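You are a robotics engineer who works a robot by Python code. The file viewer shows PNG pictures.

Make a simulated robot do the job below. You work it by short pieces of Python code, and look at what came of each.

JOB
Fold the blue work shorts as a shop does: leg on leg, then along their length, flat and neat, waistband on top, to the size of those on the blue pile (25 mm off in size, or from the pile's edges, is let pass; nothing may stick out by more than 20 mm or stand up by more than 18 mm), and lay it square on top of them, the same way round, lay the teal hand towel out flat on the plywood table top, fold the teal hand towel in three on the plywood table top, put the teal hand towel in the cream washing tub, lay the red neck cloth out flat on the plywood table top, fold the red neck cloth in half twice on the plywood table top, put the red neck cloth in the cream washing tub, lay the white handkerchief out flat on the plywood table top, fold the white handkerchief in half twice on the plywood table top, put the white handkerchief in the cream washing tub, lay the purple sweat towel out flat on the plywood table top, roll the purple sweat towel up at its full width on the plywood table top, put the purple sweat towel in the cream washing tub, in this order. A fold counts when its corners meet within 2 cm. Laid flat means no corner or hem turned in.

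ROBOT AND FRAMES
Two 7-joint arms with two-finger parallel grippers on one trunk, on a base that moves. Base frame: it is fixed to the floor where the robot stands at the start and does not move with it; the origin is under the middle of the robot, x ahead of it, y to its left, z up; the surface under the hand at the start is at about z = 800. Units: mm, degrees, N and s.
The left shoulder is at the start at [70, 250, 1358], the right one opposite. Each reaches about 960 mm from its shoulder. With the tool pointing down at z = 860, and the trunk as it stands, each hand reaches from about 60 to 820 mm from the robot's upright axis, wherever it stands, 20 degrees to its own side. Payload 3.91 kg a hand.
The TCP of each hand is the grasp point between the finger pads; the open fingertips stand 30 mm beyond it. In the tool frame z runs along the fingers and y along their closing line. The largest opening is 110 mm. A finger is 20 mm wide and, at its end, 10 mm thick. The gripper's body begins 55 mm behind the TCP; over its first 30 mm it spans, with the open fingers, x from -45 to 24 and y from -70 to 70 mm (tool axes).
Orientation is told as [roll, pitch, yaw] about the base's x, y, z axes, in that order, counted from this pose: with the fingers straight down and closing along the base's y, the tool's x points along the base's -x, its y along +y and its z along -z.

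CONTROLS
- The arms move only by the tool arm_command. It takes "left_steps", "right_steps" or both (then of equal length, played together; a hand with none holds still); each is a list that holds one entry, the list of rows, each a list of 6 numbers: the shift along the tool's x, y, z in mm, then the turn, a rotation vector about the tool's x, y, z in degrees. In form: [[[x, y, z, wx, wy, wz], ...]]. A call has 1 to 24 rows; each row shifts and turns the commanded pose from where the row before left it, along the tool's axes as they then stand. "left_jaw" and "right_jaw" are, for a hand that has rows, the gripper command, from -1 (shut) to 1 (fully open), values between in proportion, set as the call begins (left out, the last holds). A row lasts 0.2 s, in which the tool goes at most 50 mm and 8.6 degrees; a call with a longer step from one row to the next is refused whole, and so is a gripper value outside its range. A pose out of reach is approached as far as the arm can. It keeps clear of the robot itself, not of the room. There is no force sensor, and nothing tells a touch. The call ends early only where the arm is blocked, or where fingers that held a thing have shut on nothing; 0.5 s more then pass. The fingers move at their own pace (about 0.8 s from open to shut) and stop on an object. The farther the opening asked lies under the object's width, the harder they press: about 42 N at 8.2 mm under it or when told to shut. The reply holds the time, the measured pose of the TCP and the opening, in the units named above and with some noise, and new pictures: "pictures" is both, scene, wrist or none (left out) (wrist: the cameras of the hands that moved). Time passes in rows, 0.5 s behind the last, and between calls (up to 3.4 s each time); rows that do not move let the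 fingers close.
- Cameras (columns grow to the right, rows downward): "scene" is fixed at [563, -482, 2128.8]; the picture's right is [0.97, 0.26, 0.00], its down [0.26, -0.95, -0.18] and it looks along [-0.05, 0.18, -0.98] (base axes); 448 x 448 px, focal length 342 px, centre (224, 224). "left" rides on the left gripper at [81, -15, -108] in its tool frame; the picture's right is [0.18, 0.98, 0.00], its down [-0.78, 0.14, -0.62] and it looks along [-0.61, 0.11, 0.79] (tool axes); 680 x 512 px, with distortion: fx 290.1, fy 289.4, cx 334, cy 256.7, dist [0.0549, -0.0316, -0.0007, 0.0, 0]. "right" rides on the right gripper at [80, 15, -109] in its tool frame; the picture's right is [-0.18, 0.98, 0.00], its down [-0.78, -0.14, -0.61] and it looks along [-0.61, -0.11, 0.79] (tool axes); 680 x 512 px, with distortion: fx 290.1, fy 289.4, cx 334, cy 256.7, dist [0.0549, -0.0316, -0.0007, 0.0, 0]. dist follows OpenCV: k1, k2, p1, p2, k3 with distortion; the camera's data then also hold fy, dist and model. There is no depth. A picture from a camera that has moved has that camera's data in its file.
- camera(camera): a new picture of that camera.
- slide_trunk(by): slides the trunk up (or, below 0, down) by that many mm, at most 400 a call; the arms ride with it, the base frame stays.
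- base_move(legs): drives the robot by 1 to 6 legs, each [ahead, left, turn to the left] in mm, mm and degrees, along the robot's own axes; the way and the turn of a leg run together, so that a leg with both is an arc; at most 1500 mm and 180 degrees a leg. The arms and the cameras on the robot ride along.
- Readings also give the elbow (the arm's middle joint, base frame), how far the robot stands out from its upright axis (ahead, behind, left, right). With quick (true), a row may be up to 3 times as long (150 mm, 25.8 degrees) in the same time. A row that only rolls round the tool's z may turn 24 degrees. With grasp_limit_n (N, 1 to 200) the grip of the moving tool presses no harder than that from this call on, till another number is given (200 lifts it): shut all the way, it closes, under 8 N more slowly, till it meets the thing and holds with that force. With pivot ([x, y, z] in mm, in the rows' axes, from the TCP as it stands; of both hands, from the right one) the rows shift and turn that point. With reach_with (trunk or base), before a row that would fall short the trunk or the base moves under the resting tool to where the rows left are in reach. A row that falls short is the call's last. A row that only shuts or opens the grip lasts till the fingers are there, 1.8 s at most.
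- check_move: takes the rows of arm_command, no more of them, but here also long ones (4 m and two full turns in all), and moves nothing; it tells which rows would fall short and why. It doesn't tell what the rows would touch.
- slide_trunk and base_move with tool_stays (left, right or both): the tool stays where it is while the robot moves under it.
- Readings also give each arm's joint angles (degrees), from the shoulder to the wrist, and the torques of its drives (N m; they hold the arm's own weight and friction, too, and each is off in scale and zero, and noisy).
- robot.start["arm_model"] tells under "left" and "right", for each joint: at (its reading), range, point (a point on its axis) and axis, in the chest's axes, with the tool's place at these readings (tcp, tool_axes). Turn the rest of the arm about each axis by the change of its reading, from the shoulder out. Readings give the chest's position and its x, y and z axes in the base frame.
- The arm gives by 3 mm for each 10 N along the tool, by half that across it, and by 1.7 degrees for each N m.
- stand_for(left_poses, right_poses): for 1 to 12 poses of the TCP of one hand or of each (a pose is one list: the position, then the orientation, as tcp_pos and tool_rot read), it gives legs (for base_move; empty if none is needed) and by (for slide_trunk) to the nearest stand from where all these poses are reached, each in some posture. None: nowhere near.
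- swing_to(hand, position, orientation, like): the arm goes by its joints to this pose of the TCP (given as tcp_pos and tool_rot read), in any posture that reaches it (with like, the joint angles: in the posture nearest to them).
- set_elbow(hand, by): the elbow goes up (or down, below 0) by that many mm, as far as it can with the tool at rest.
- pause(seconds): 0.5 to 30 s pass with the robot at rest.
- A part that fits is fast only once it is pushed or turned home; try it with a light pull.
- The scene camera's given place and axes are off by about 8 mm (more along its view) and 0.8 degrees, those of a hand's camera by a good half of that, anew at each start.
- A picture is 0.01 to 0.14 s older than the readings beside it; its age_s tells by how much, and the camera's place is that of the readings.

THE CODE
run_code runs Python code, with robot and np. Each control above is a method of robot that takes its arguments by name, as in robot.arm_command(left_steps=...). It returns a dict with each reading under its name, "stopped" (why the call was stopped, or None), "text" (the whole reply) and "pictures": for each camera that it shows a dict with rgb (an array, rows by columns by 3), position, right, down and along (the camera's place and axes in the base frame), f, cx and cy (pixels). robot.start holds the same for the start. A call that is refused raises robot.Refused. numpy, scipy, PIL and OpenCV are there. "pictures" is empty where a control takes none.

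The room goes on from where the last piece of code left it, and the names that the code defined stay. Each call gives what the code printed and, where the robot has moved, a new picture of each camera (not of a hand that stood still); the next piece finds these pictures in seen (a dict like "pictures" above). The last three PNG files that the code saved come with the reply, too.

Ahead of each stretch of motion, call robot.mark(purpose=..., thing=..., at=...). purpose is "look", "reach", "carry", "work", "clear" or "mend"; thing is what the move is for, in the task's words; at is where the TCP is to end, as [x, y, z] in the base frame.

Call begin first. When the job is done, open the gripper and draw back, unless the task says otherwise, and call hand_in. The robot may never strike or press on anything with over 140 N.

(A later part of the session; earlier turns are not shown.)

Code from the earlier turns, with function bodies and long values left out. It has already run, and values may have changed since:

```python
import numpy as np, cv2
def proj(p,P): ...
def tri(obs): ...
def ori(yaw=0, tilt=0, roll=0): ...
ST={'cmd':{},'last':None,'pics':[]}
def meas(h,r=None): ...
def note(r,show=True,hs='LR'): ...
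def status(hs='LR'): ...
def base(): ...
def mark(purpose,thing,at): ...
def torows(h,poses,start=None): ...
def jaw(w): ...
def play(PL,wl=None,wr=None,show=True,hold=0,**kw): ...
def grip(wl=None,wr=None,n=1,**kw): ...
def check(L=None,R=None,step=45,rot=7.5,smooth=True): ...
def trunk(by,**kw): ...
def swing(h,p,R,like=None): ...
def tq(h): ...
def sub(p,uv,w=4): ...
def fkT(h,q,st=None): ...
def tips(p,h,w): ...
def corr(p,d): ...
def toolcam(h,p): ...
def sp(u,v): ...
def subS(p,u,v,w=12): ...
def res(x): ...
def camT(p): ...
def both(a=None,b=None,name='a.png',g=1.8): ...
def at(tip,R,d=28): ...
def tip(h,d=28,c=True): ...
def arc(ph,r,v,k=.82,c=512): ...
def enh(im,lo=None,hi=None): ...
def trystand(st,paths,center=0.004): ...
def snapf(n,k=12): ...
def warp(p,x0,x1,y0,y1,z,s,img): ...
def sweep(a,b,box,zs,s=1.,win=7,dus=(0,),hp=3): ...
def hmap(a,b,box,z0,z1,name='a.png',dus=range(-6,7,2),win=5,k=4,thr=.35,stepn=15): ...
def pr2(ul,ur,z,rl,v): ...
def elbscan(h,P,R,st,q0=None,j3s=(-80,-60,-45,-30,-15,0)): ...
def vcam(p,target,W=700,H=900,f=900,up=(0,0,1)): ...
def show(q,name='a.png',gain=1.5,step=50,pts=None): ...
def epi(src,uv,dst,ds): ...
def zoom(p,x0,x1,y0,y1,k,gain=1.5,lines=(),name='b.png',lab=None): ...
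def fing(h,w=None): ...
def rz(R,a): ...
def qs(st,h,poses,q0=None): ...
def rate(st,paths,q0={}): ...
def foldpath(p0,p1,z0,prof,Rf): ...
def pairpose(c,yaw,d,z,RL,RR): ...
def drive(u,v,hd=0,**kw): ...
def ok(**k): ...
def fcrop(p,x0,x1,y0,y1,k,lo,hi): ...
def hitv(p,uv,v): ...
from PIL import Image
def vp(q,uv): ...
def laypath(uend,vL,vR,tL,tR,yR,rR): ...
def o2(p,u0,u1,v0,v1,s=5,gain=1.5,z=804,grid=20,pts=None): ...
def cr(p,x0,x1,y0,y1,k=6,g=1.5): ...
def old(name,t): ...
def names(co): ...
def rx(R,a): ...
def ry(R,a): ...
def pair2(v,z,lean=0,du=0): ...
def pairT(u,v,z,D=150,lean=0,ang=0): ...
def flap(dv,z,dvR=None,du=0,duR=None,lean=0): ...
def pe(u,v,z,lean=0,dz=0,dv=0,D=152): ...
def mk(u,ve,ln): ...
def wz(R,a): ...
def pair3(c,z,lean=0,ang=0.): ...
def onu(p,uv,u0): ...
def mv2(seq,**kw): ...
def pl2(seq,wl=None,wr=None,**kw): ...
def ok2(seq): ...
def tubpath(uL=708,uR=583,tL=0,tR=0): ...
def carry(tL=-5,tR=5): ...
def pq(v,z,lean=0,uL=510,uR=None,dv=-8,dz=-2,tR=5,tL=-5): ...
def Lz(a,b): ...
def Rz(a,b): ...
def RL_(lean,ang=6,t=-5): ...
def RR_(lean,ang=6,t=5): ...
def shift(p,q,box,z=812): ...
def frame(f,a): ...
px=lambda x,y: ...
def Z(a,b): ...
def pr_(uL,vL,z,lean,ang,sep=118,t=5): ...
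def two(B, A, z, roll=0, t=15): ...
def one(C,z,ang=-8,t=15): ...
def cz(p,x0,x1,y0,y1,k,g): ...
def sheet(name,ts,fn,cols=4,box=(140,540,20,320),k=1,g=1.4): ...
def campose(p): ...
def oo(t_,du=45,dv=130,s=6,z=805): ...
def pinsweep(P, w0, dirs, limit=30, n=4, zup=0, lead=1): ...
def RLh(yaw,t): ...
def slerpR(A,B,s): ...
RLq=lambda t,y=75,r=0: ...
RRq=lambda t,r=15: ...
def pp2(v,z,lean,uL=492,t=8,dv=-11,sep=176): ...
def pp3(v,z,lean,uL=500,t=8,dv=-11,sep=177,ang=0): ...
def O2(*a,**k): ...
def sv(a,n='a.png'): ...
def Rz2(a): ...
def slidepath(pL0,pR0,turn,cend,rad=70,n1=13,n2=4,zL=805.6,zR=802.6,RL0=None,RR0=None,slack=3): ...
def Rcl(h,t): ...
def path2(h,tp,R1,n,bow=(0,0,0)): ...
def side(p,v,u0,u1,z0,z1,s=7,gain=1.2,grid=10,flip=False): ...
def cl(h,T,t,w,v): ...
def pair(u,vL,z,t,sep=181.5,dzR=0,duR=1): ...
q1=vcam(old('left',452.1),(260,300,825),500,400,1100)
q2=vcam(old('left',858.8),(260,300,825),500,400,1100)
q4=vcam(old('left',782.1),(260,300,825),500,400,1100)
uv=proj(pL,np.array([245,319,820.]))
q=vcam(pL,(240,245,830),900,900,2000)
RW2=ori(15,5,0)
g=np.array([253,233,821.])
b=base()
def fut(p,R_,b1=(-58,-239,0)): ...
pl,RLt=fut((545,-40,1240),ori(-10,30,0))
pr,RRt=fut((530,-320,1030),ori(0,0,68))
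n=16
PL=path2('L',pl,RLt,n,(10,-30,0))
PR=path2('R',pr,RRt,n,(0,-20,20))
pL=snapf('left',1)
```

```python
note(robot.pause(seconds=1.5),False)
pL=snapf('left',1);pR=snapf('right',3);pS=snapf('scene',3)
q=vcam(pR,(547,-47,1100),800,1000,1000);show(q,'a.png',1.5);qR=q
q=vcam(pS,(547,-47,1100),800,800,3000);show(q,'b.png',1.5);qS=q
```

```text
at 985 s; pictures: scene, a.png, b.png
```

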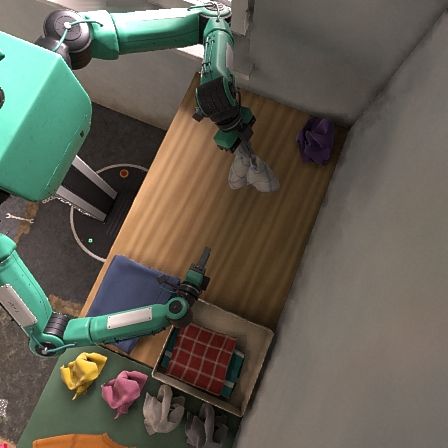

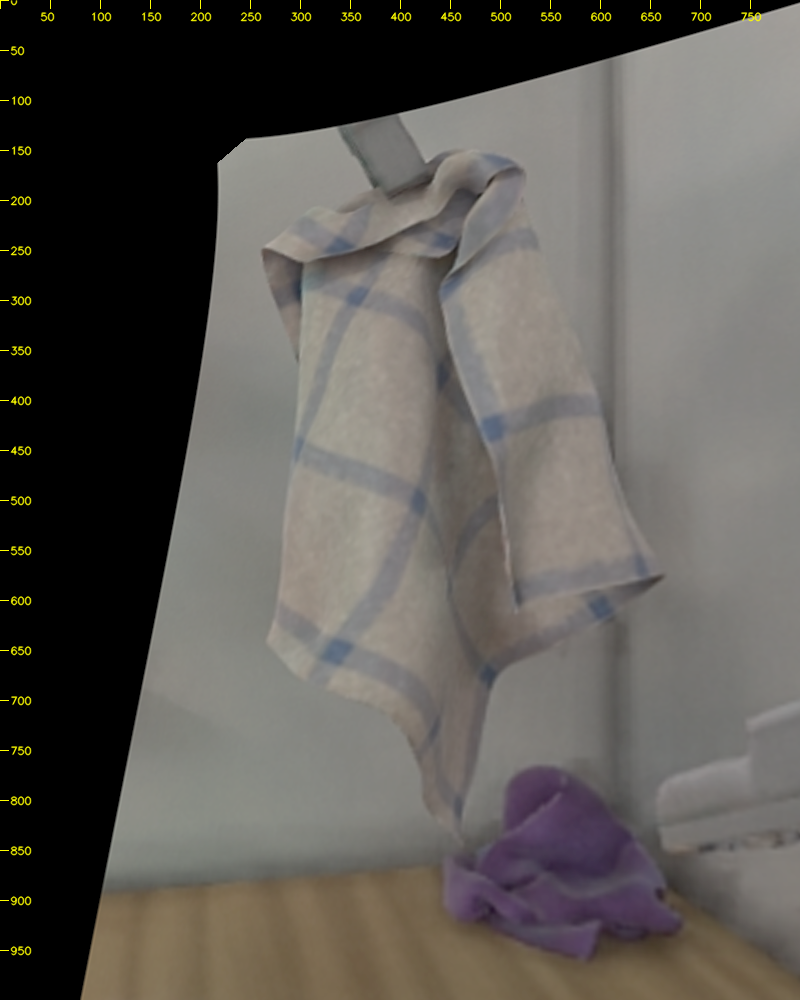

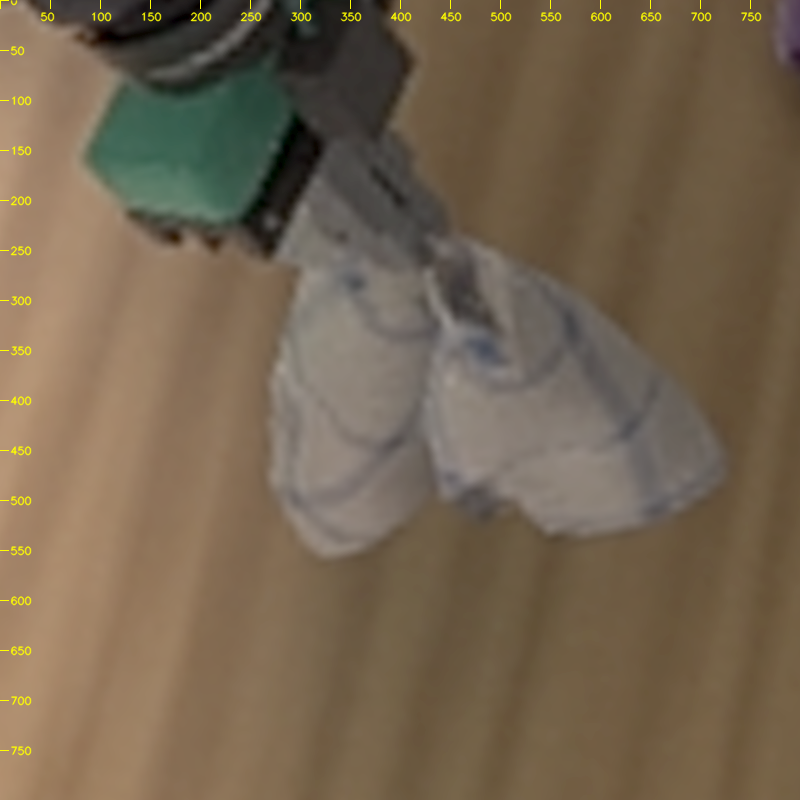

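```python
pR2=snapf('right',4);pS2=snapf('scene',10);pL2=snapf('left',3)
q=vcam(pR2,(547,-47,1100),800,1000,1000);qR2=q
a=show(qR,None,1.5)[450:900,400:750];b_=show(qR2,None,1.5)[450:900,400:750]
sv(np.array(Image.fromarray(np.hstack([a,b_])).resize((1400,900),Image.LANCZOS)),'a.png')
o=np.array(qR2['position']);dirA=qR2['along']+(517-400)/1000*qR2['right']+(610-500)/1000*qR2['down']
pts=[o+dirA*k for k in range(300,480,20)]
print(np.round(pts))
qS=vcam(pS2,(547,-47,1100),800,800,3000);show(qS,'b.png',1.5,pts=pts)
sv(cr(pL2,260,480,0,260,4,1.8),'c.png');print(ST['last']['t'])
```

```text
[[ 552. -169. 1065.]
 [ 559. -151. 1063.]
 [ 567. -132. 1061.]
 [ 574. -113. 1059.]
 [ 581.  -94. 1057.]
 [ 588.  -75. 1056.]
 [ 595.  -56. 1054.]
 [ 603.  -37. 1052.]
 [ 610.  -19. 1050.]]
984.3
at 985 s; pictures: a.png, b.png, c.png
```

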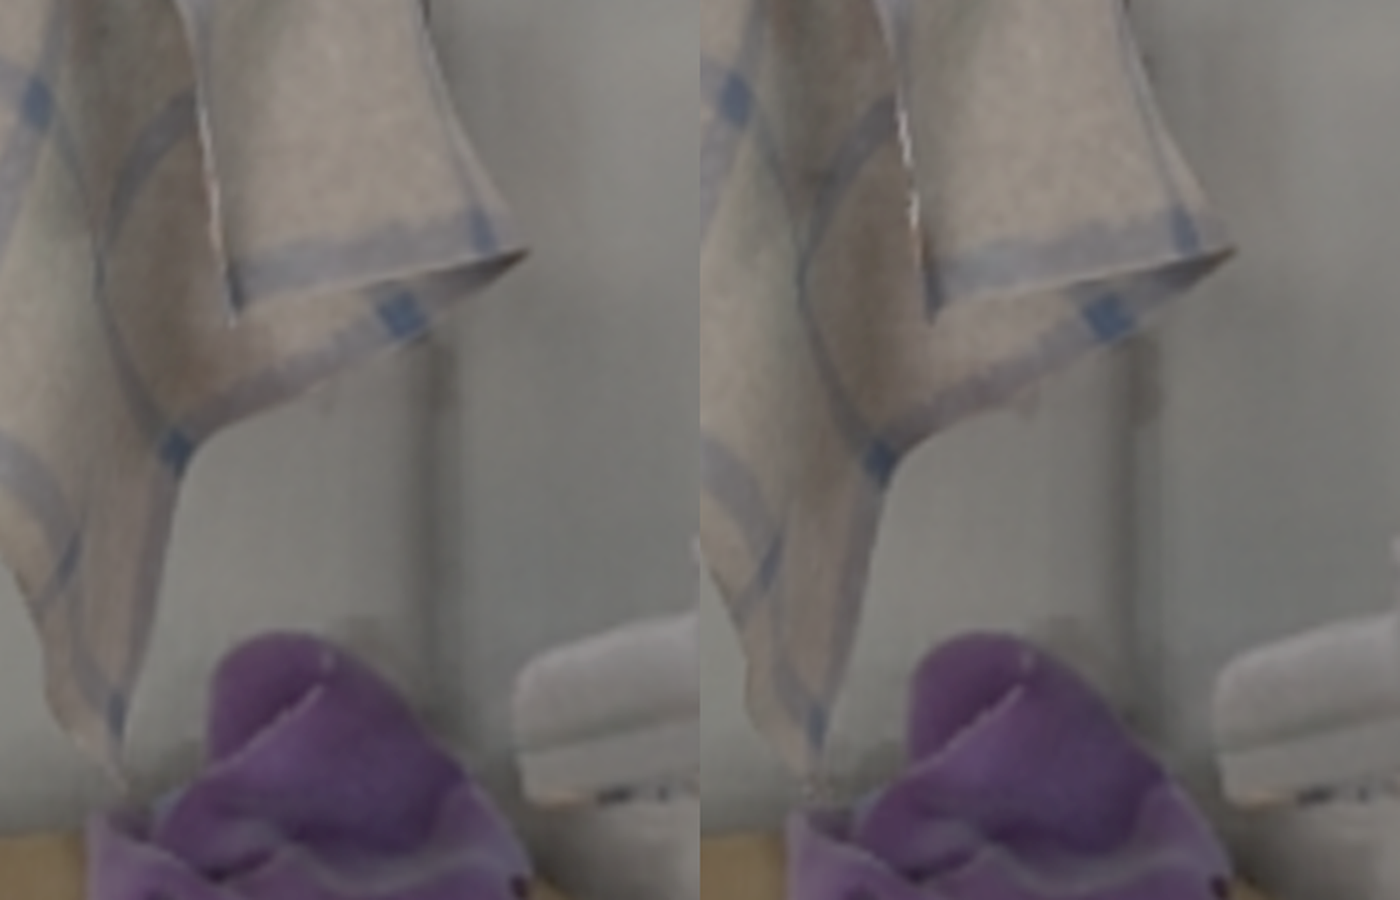

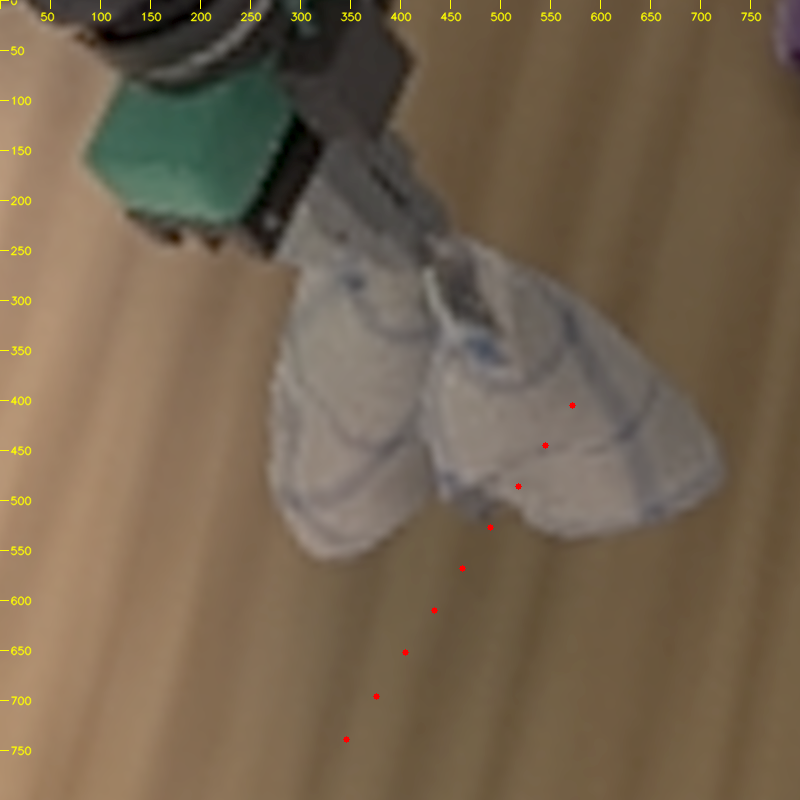

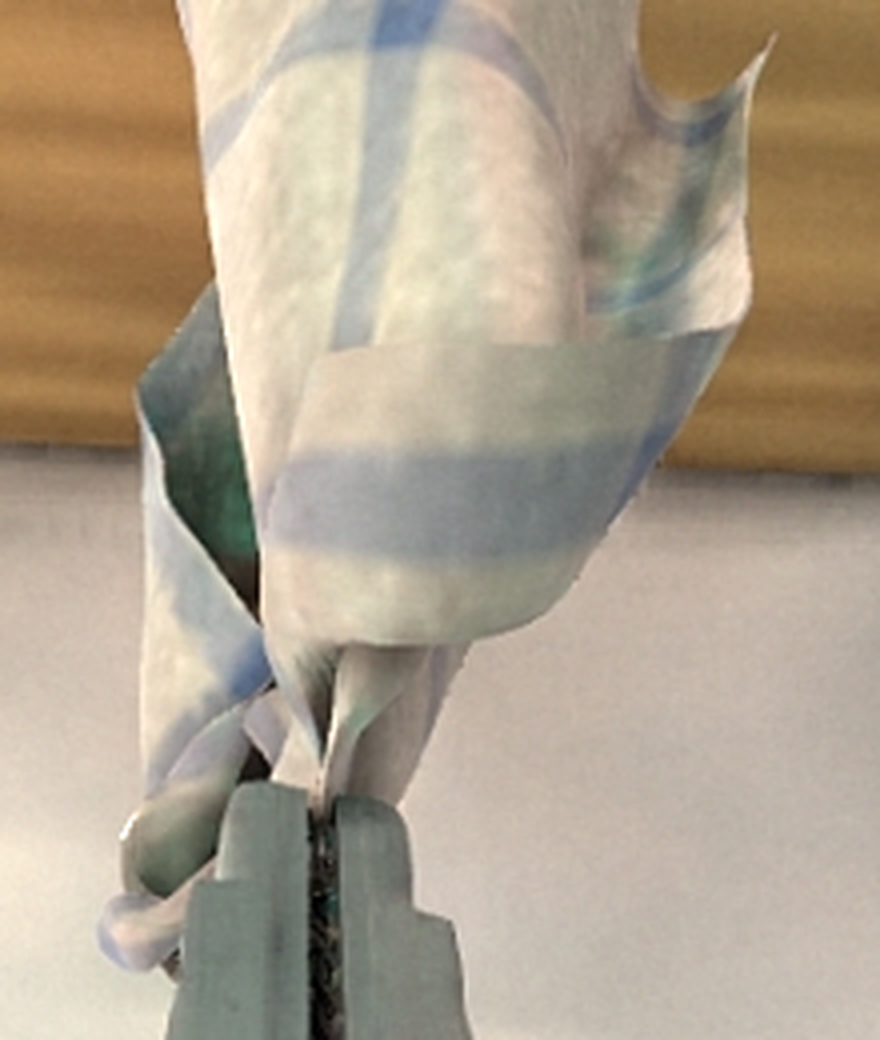

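```python
A0=np.array([587,-72,1056.])
RA=wz(rx(ori(90,0,0),80),-25)
print(np.round(RA,2))
pre=A0+[0,0,14]-RA[:,2]*70
PR=path2('R',pre,RA,13)
rate((*base()[:3],1359),{'R':PR+[at(A0+[0,0,14]+RA[:,2]*20,RA)]})
if ok(R=PR):
    mark('reach','white handkerchief corner',A0)
    play({'R':PR},None,40,hold=2)
pR=snapf('right',4)
q=vcam(pR,A0,900,900,900);qR3=q;show(q,'a.png',1.5,pts=[A0])
```

```text
[[-0.1 -0.9  0.4]
 [-0.2  0.4  0.9]
 [-1.   0.  -0.2]]
(np.float64(-58.29060769935063), np.float64(-239.86049081505774), np.float64(-0.8000000000000016), 1359)  | R e0 j2 8..34 j4 81..98 j6 59 j7 -33..15 elb v-711..-533 u200..271 z1046
12 rows: every row is in reach
R t 989.1 [ 546.7 -161.5 1086.2] [65.3 79.9 -0.1] err [ 0.4 -2.1 -0.8] 0.3 w 40.0 q [ 37  22 -56  97  68 -23 -26] elb [ 245. -624. 1065.]
at 989 s; pictures: scene, right, a.png
```

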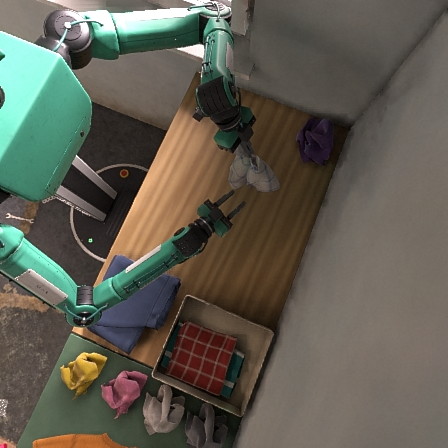

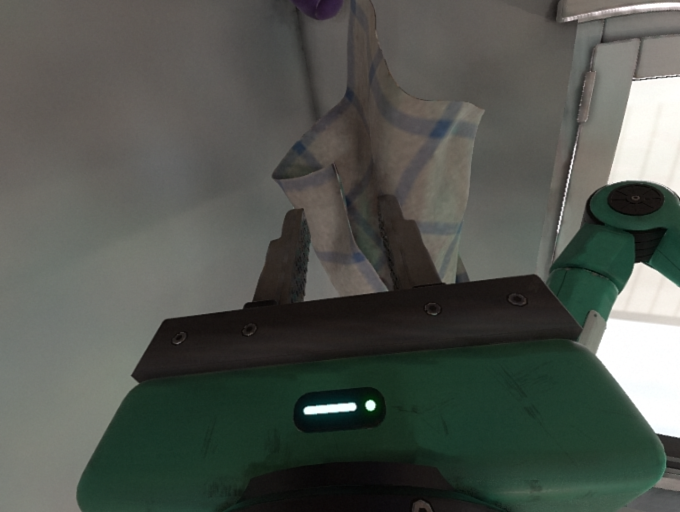

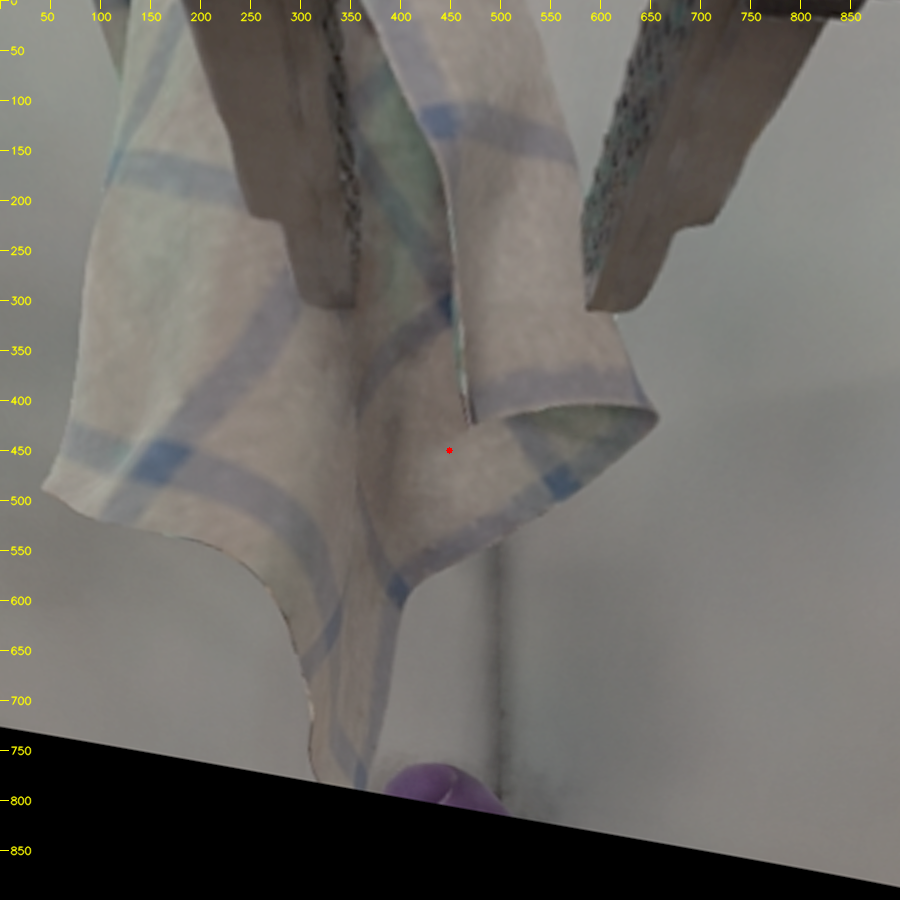

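```python
print(qR2['position'],qR3['position'])
for a,b_ in (((517,610),(474,427)),((492,428),(440,121)),((662,577),(660,417)),((600,608),(562,483)),((490,675),(400,590))):
    print(tri([(qR2,a),(qR3,b_)]))
```

```text
[ 444.7 -452.2 1091.6] [ 485.1 -271.4 1024.4]
(array([ 579.9,  -97.2, 1057.7]), [0.2, 0.2])
(array([ 568.9, -101.6, 1125.6]), [0.5, 0.5])
(array([ 650.6,  -77.4, 1068.4]), [0.5, 0.5])
(array([ 638.6,  -45.2, 1052.7]), [0.2, 0.2])
(array([ 596.9,  -18.5, 1020.7]), [0.4, 0.4])
at 989 s; pictures: none, as the robot has not moved
```

```python
A1=np.array([589,-81,1061.])
g=A1+[0,0,13]+RA[:,2]*8
PR=path2('R',g,RA,4)
if ok(R=PR): play({'R':PR},None,None,hold=1)
pR=snapf('right',4)
q=vcam(pR,A1,900,900,800);qR4=q;show(q,'a.png',1.5,pts=[A1,np.array([580,-97,1057.7])])
```

```text
2 rows: every row is in reach
R t 990.4 [ 580.5 -100.6 1076.6] [65.3 80.  -0.2] err [-0.2 -1.7 -0.9] 0.4 w 40.0 q [ 41  13 -58  86  70 -21 -30] elb [ 275. -565. 1070.]
at 991 s; pictures: scene, right, a.png
```

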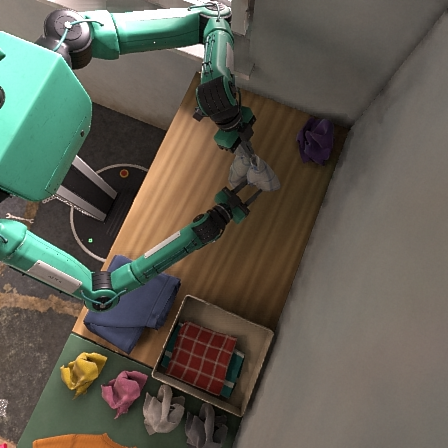

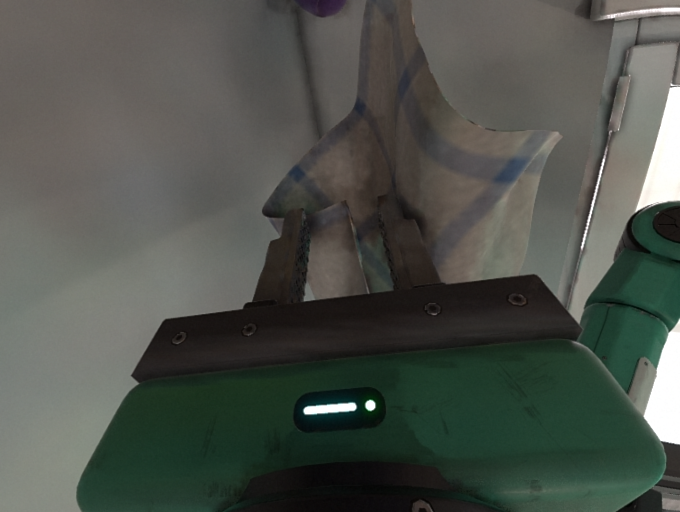

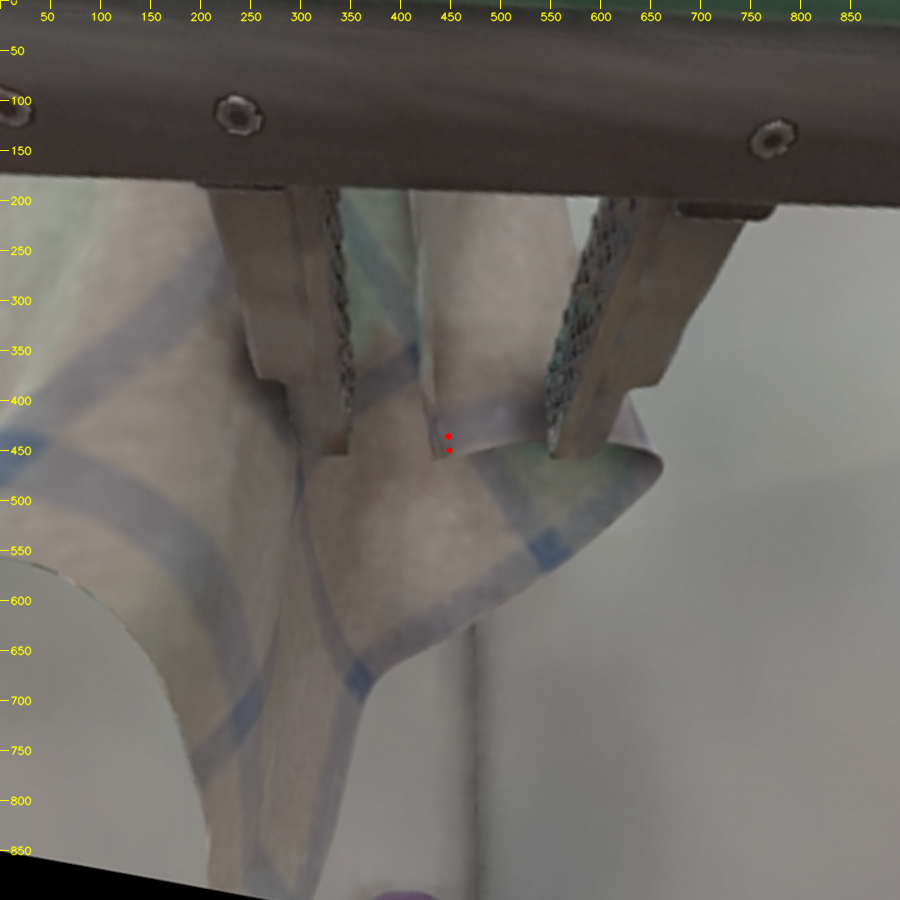

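```python
print(qR4['position'])
for a,b_ in (((474,427),(433,460)),((660,417),(663,465)),((562,483),(548,551)),((400,590),(360,680))):
    print(tri([(qR3,a),(qR4,b_)]))
print(tri([(qR2,(517,610)),(qR4,(433,460))]),tip('R',c=False))
pS=snapf('scene',10)
qS=vcam(pS,(587,-72,1060),700,700,4000);show(qS,'b.png',1.5)
```

```text
[ 518.7 -210.9 1014.8]
(array([ 591.1,  -73.6, 1061.6]), [1.8, 1.8])
(array([ 660.4,  -64.5, 1071.9]), [0.6, 0.6])
(array([ 651.1,  -26.1, 1055.1]), [0.6, 0.6])
(array([ 603.7,   -3.6, 1020.1]), [0.2, 0.2])
(array([ 583.6,  -85.6, 1056.8]), [0.6, 0.6]) [ 592.   -75.5 1071.7]
at 991 s; pictures: b.png
```

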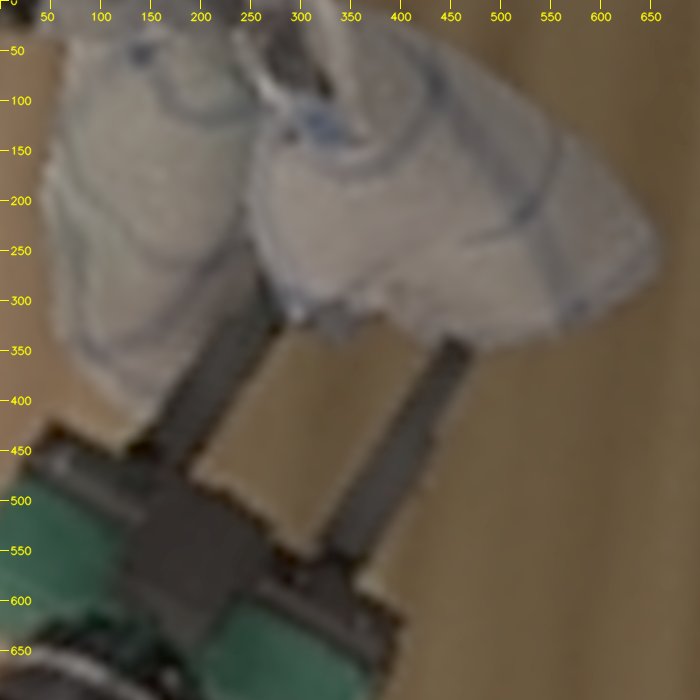

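```python
RA2=wz(RA,-7)
t0=tip('R')
PR=[at(t0+[-1,0,0],RA),at(t0+[-1,0,0]+RA2[:,2]*9,wz(RA,-3.5)),at(t0+[-1,0,1]+RA2[:,2]*19,RA2)]
if ok(R=PR): play({'R':PR},None,22,hold=1)
p1=snapf('right',3)
sv(cr(p1,250,450,130,310,5,2.2),'a.png')
```

```text
1 rows: every row is in reach
R t 992.4 [ 586.7  -83.4 1074.4] [58.3 79.7  0. ] err [ 0.1 -2.1 -0.8] 0.4 w 22.1 q [ 36   6 -52  86  48 -25 -16] elb [ 249. -521. 1041.]
at 993 s; pictures: scene, right, a.png
```

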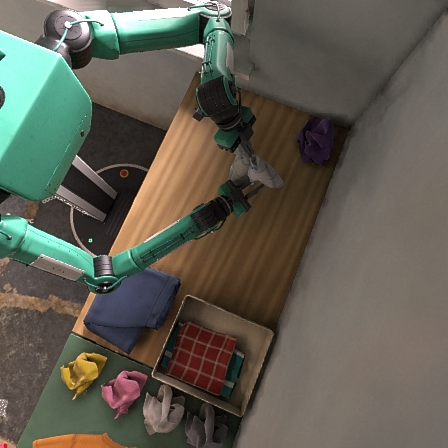

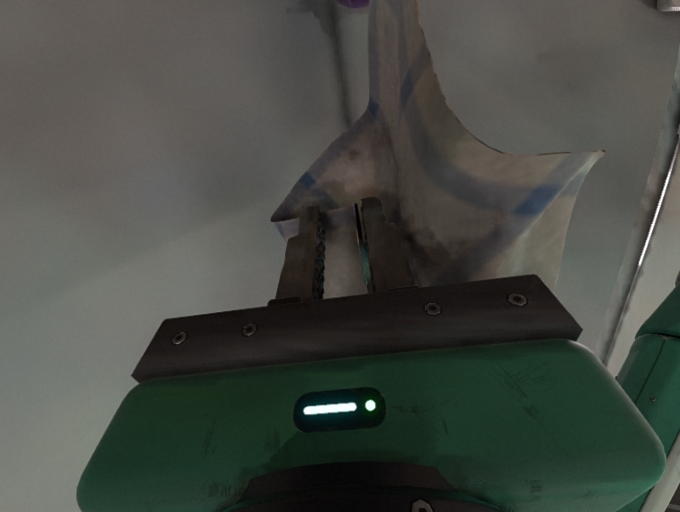

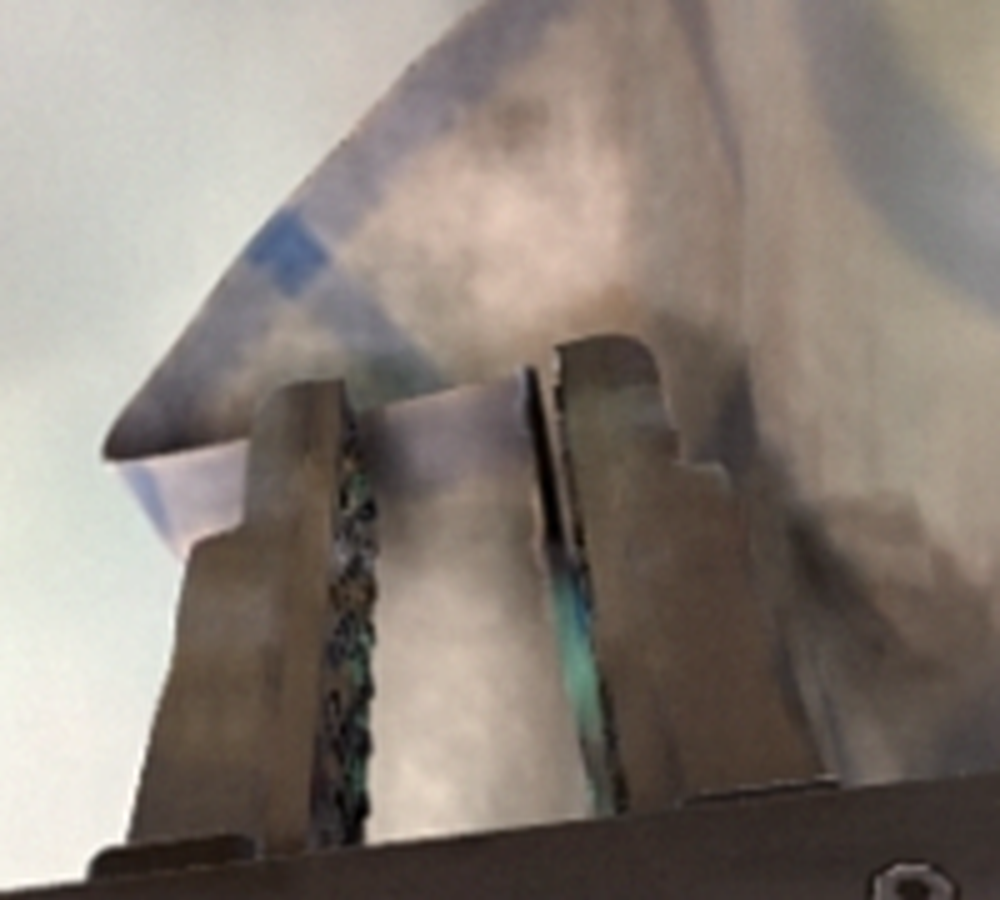

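```python
import inspect
status()
```

```text
L t 992.4 [ 533.7  -44.  1263.5] [-10.7  30.   -0.1] err [ 0.5  0.3 -0.6] 0.1 w 2.2 q [ 68  44 -51 119  61 -99  50] elb [ 299.  273. 1261.]
R t 992.4 [ 586.7  -83.4 1074.4] [58.3 79.7  0. ] err [ 0.1 -2.1 -0.8] 0.4 w 22.1 q [ 36   6 -52  86  48 -25 -16] elb [ 249. -521. 1041.]
at 993 s; pictures: none, as the robot has not moved
```

```python
pR=snapf('right',8); pL=snapf('left',8); pS=snapf('scene',8)
sv(cr(pR,0,680,0,512,2,1.0),'a.png'); sv(cr(pL,0,680,0,512,2,1.0),'b.png'); sv(cr(pS,120,340,20,240,5,1.0),'c.png')
print(tip('R'),tip('L'))
```

```text
[ 601.2  -58.  1070.3] [ 547.   -46.9 1239.9]
at 994 s; pictures: a.png, b.png, c.png
```

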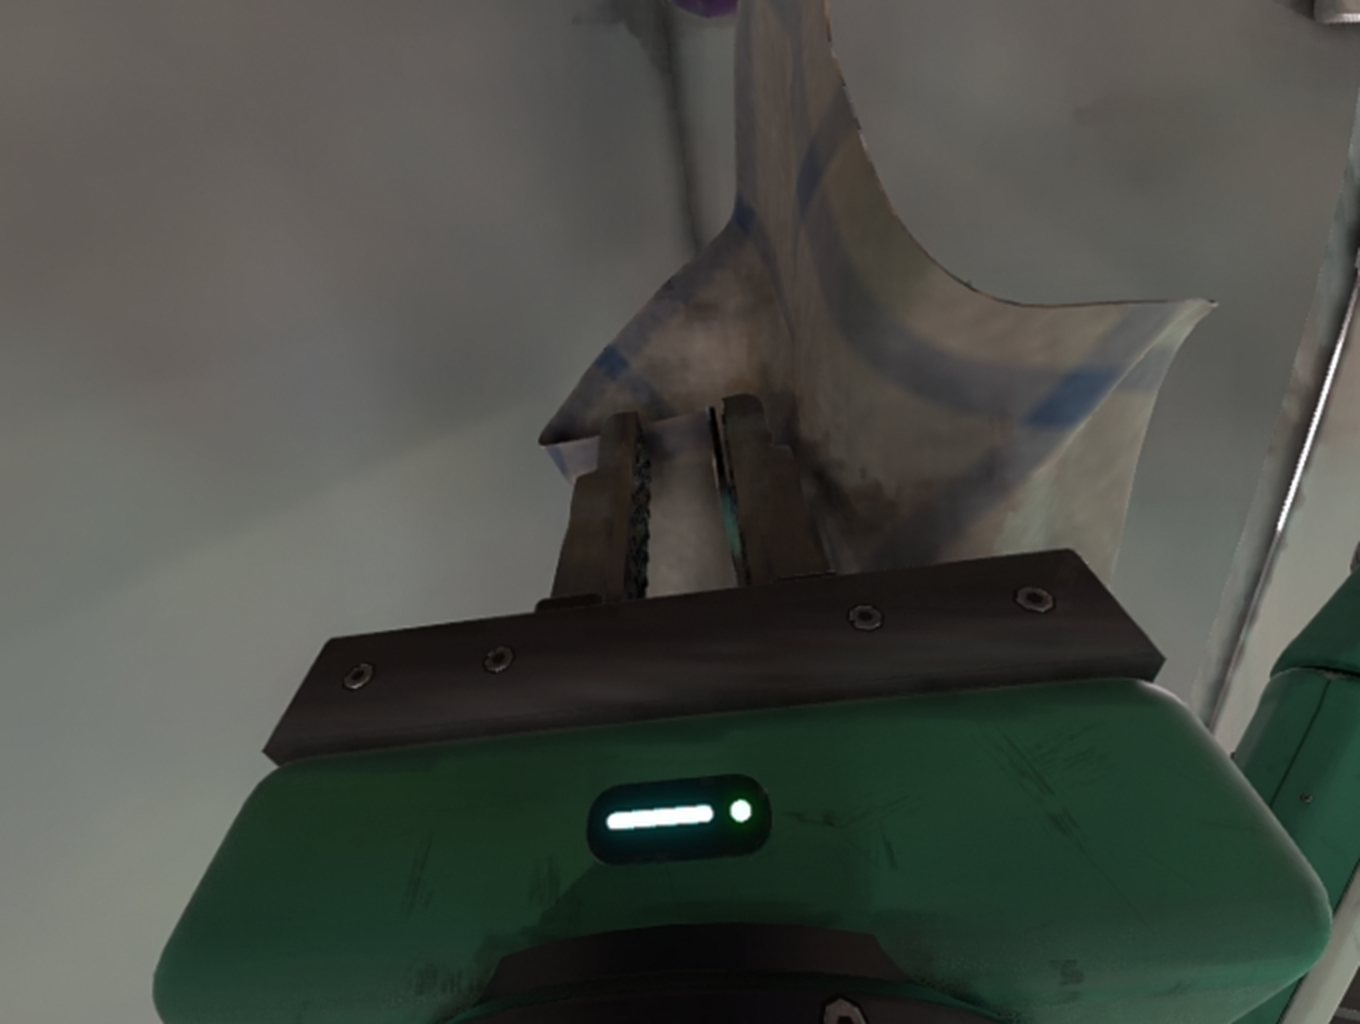

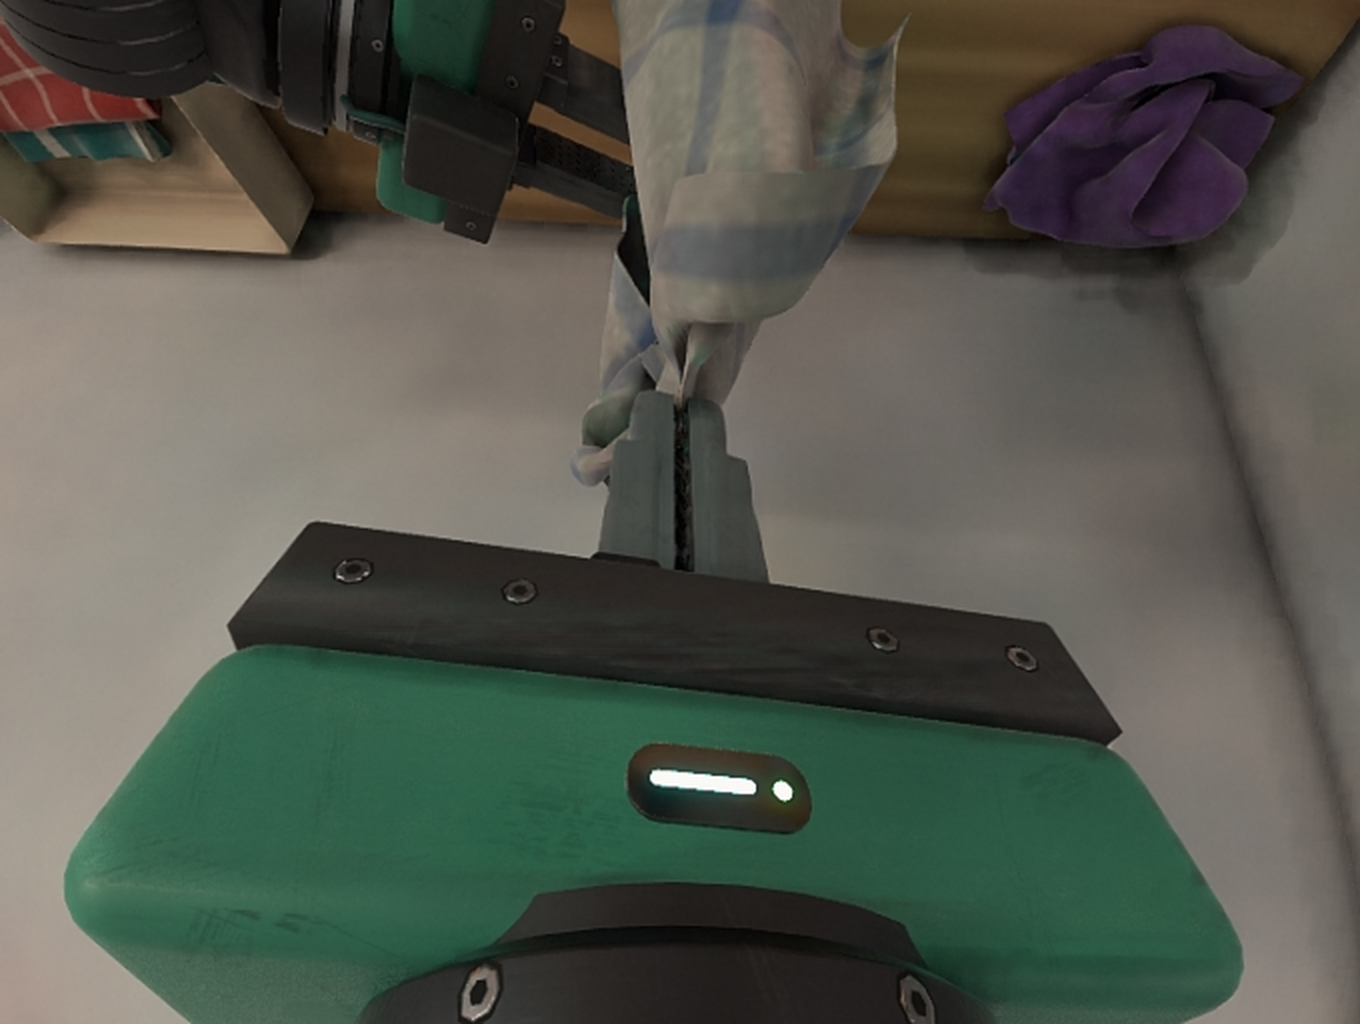

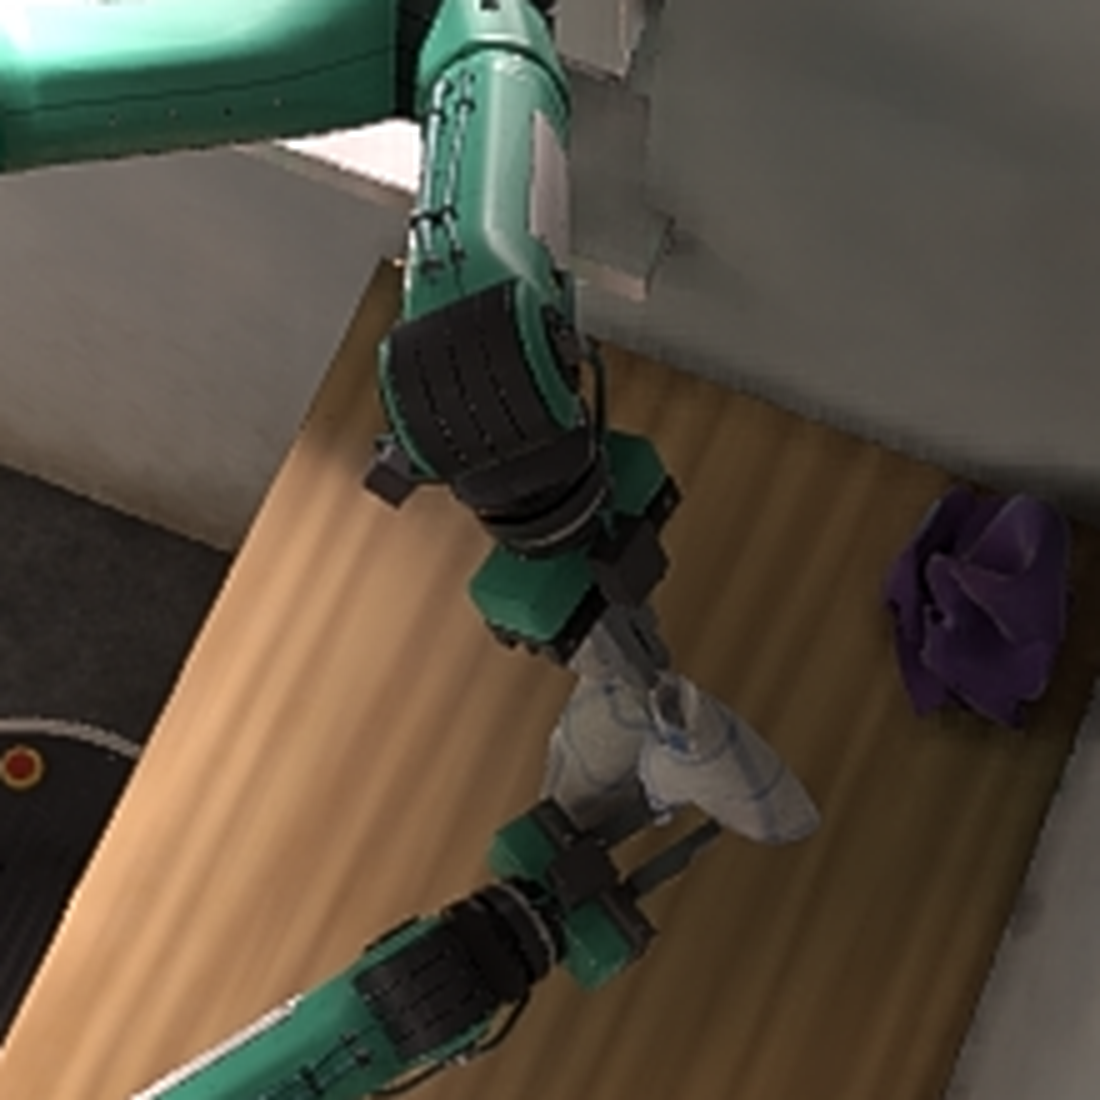

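```python
sv(cr(pR,250,430,160,320,7,1.8),'a.png'); sv(cr(pL,230,400,0,140,7,1.8),'b.png'); sv(cr(pS,215,295,140,205,14,1.6),'c.png')
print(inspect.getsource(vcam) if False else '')
for h in 'LR':
    print(h, meas(h))
print(pR['position'],pL['position'],pS['position'])
```

```text
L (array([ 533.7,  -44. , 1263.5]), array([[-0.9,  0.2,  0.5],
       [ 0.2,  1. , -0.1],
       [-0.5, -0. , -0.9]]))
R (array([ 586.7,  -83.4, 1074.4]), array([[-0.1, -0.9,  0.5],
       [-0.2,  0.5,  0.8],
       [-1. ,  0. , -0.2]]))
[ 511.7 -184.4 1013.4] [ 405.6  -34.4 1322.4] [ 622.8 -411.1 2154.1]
at 994 s; pictures: a.png, b.png, c.png
```

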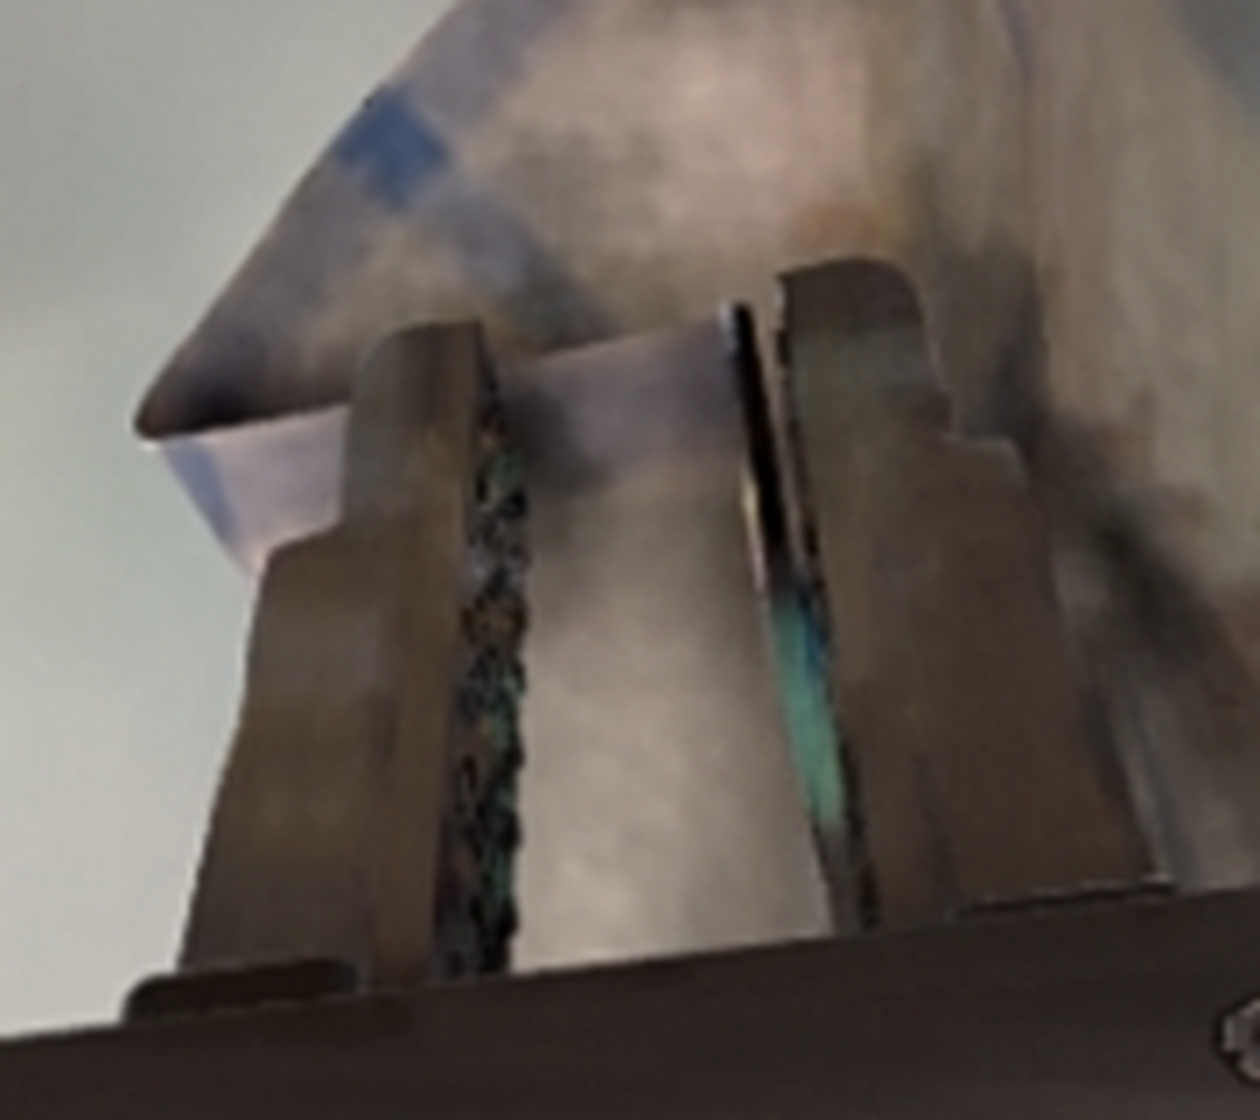

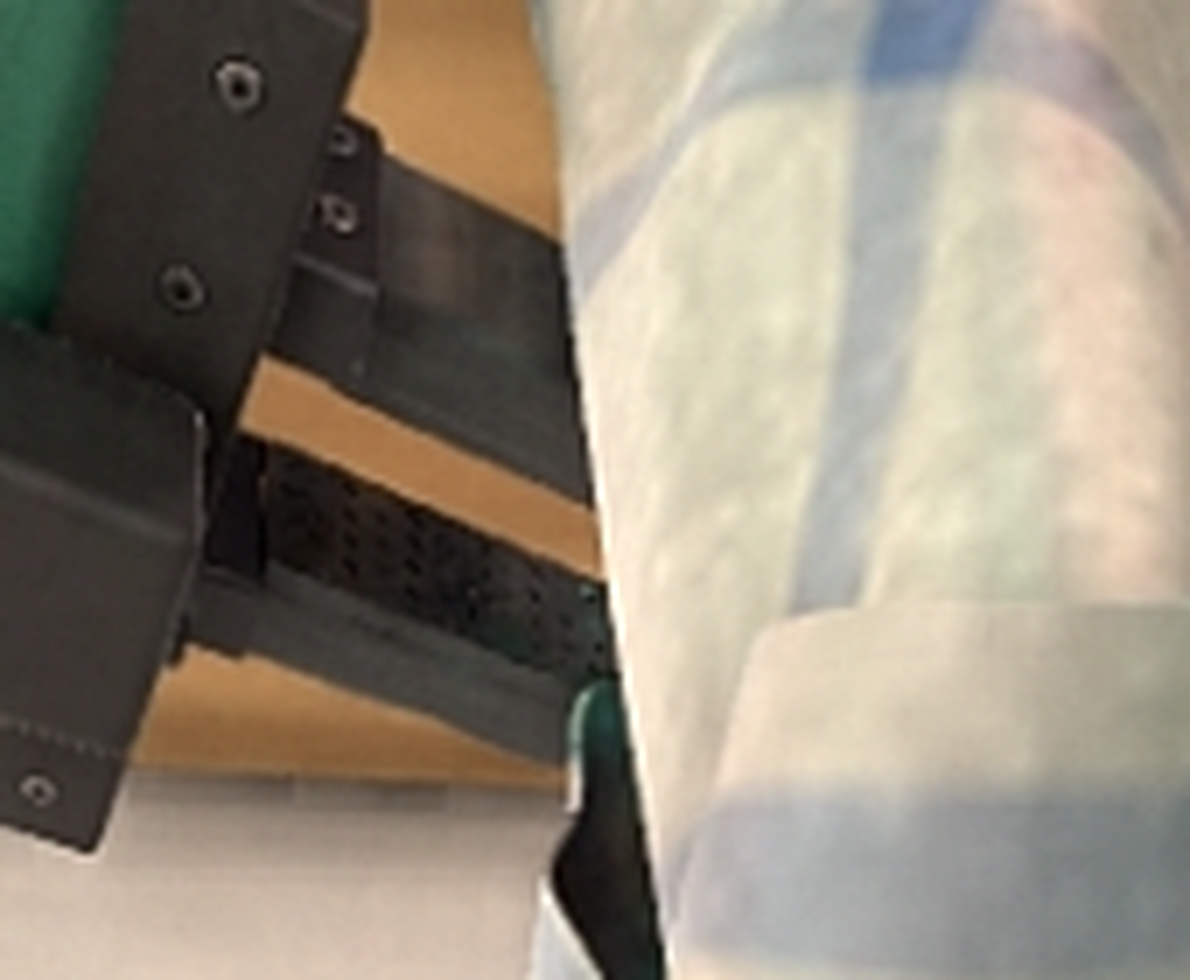

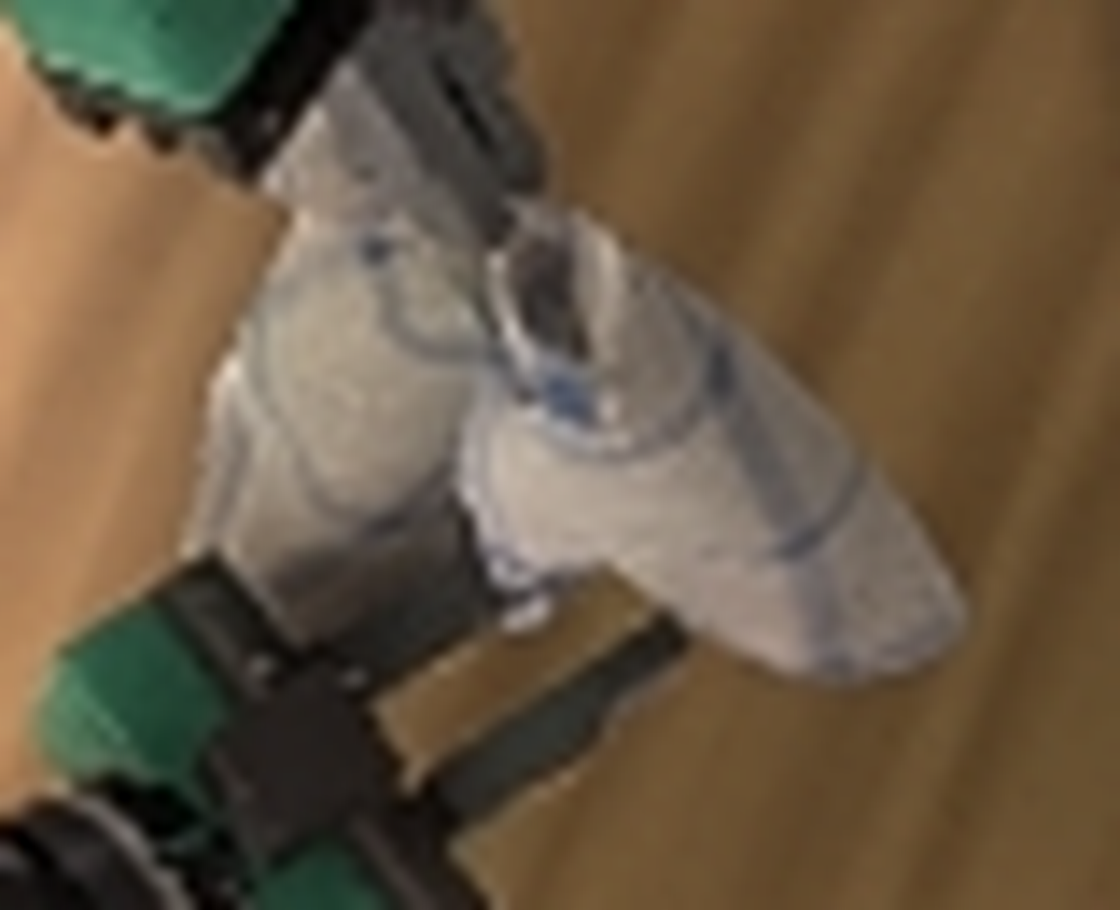

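```python
P,Rr=meas('R')
def totool(X): return Rr.T@(np.array(X)-P)
for uv in [(354.6,203.5),(357,228),(361,250),(366,280),(368,292)]:
    r=tri([(pR,uv),(pS,(252.5,183.6))]); 
    print(uv,r, totool(r[0] if isinstance(r,tuple) else r))
for y in (11,-11):
    for x in (10,-10):
        X=P+Rr@np.array([x,y,30]); print(x,y,'R',(np.array(proj(pR,X))-[250,160])*7,'S',(np.array(proj(pS,X))-[215,140])*14)
```

```text
(354.6, 203.5) (array([ 587.4,  -60.4, 1059.5]), [2.7, 2.7]) [11.1 11.5 22.3]
(357, 228) (array([ 587. ,  -63.8, 1071.7]), [1.8, 1.8]) [-0.3 10.  17.1]
(361, 250) (array([ 586.2,  -66.7, 1083.1]), [0.4, 0.4]) [-11.    9.2  12.2]
(366, 280) (array([ 585.2,  -71. , 1099.2]), [1.4, 1.4]) [-26.1   7.8   5.2]
(368, 292) (array([ 584.8,  -72.8, 1105.8]), [2.1, 2.1]) [-32.3   7.3   2.3]
10 11 R [758.  272.3] S [559.3 603.3]
-10 11 R [787.4 489.6] S [579.4 569.5]
10 -11 R [477.2 316.9] S [614.7 675.7]
-10 -11 R [526.5 527.8] S [635.9 643.1]
at 994 s; pictures: none, as the robot has not moved
```

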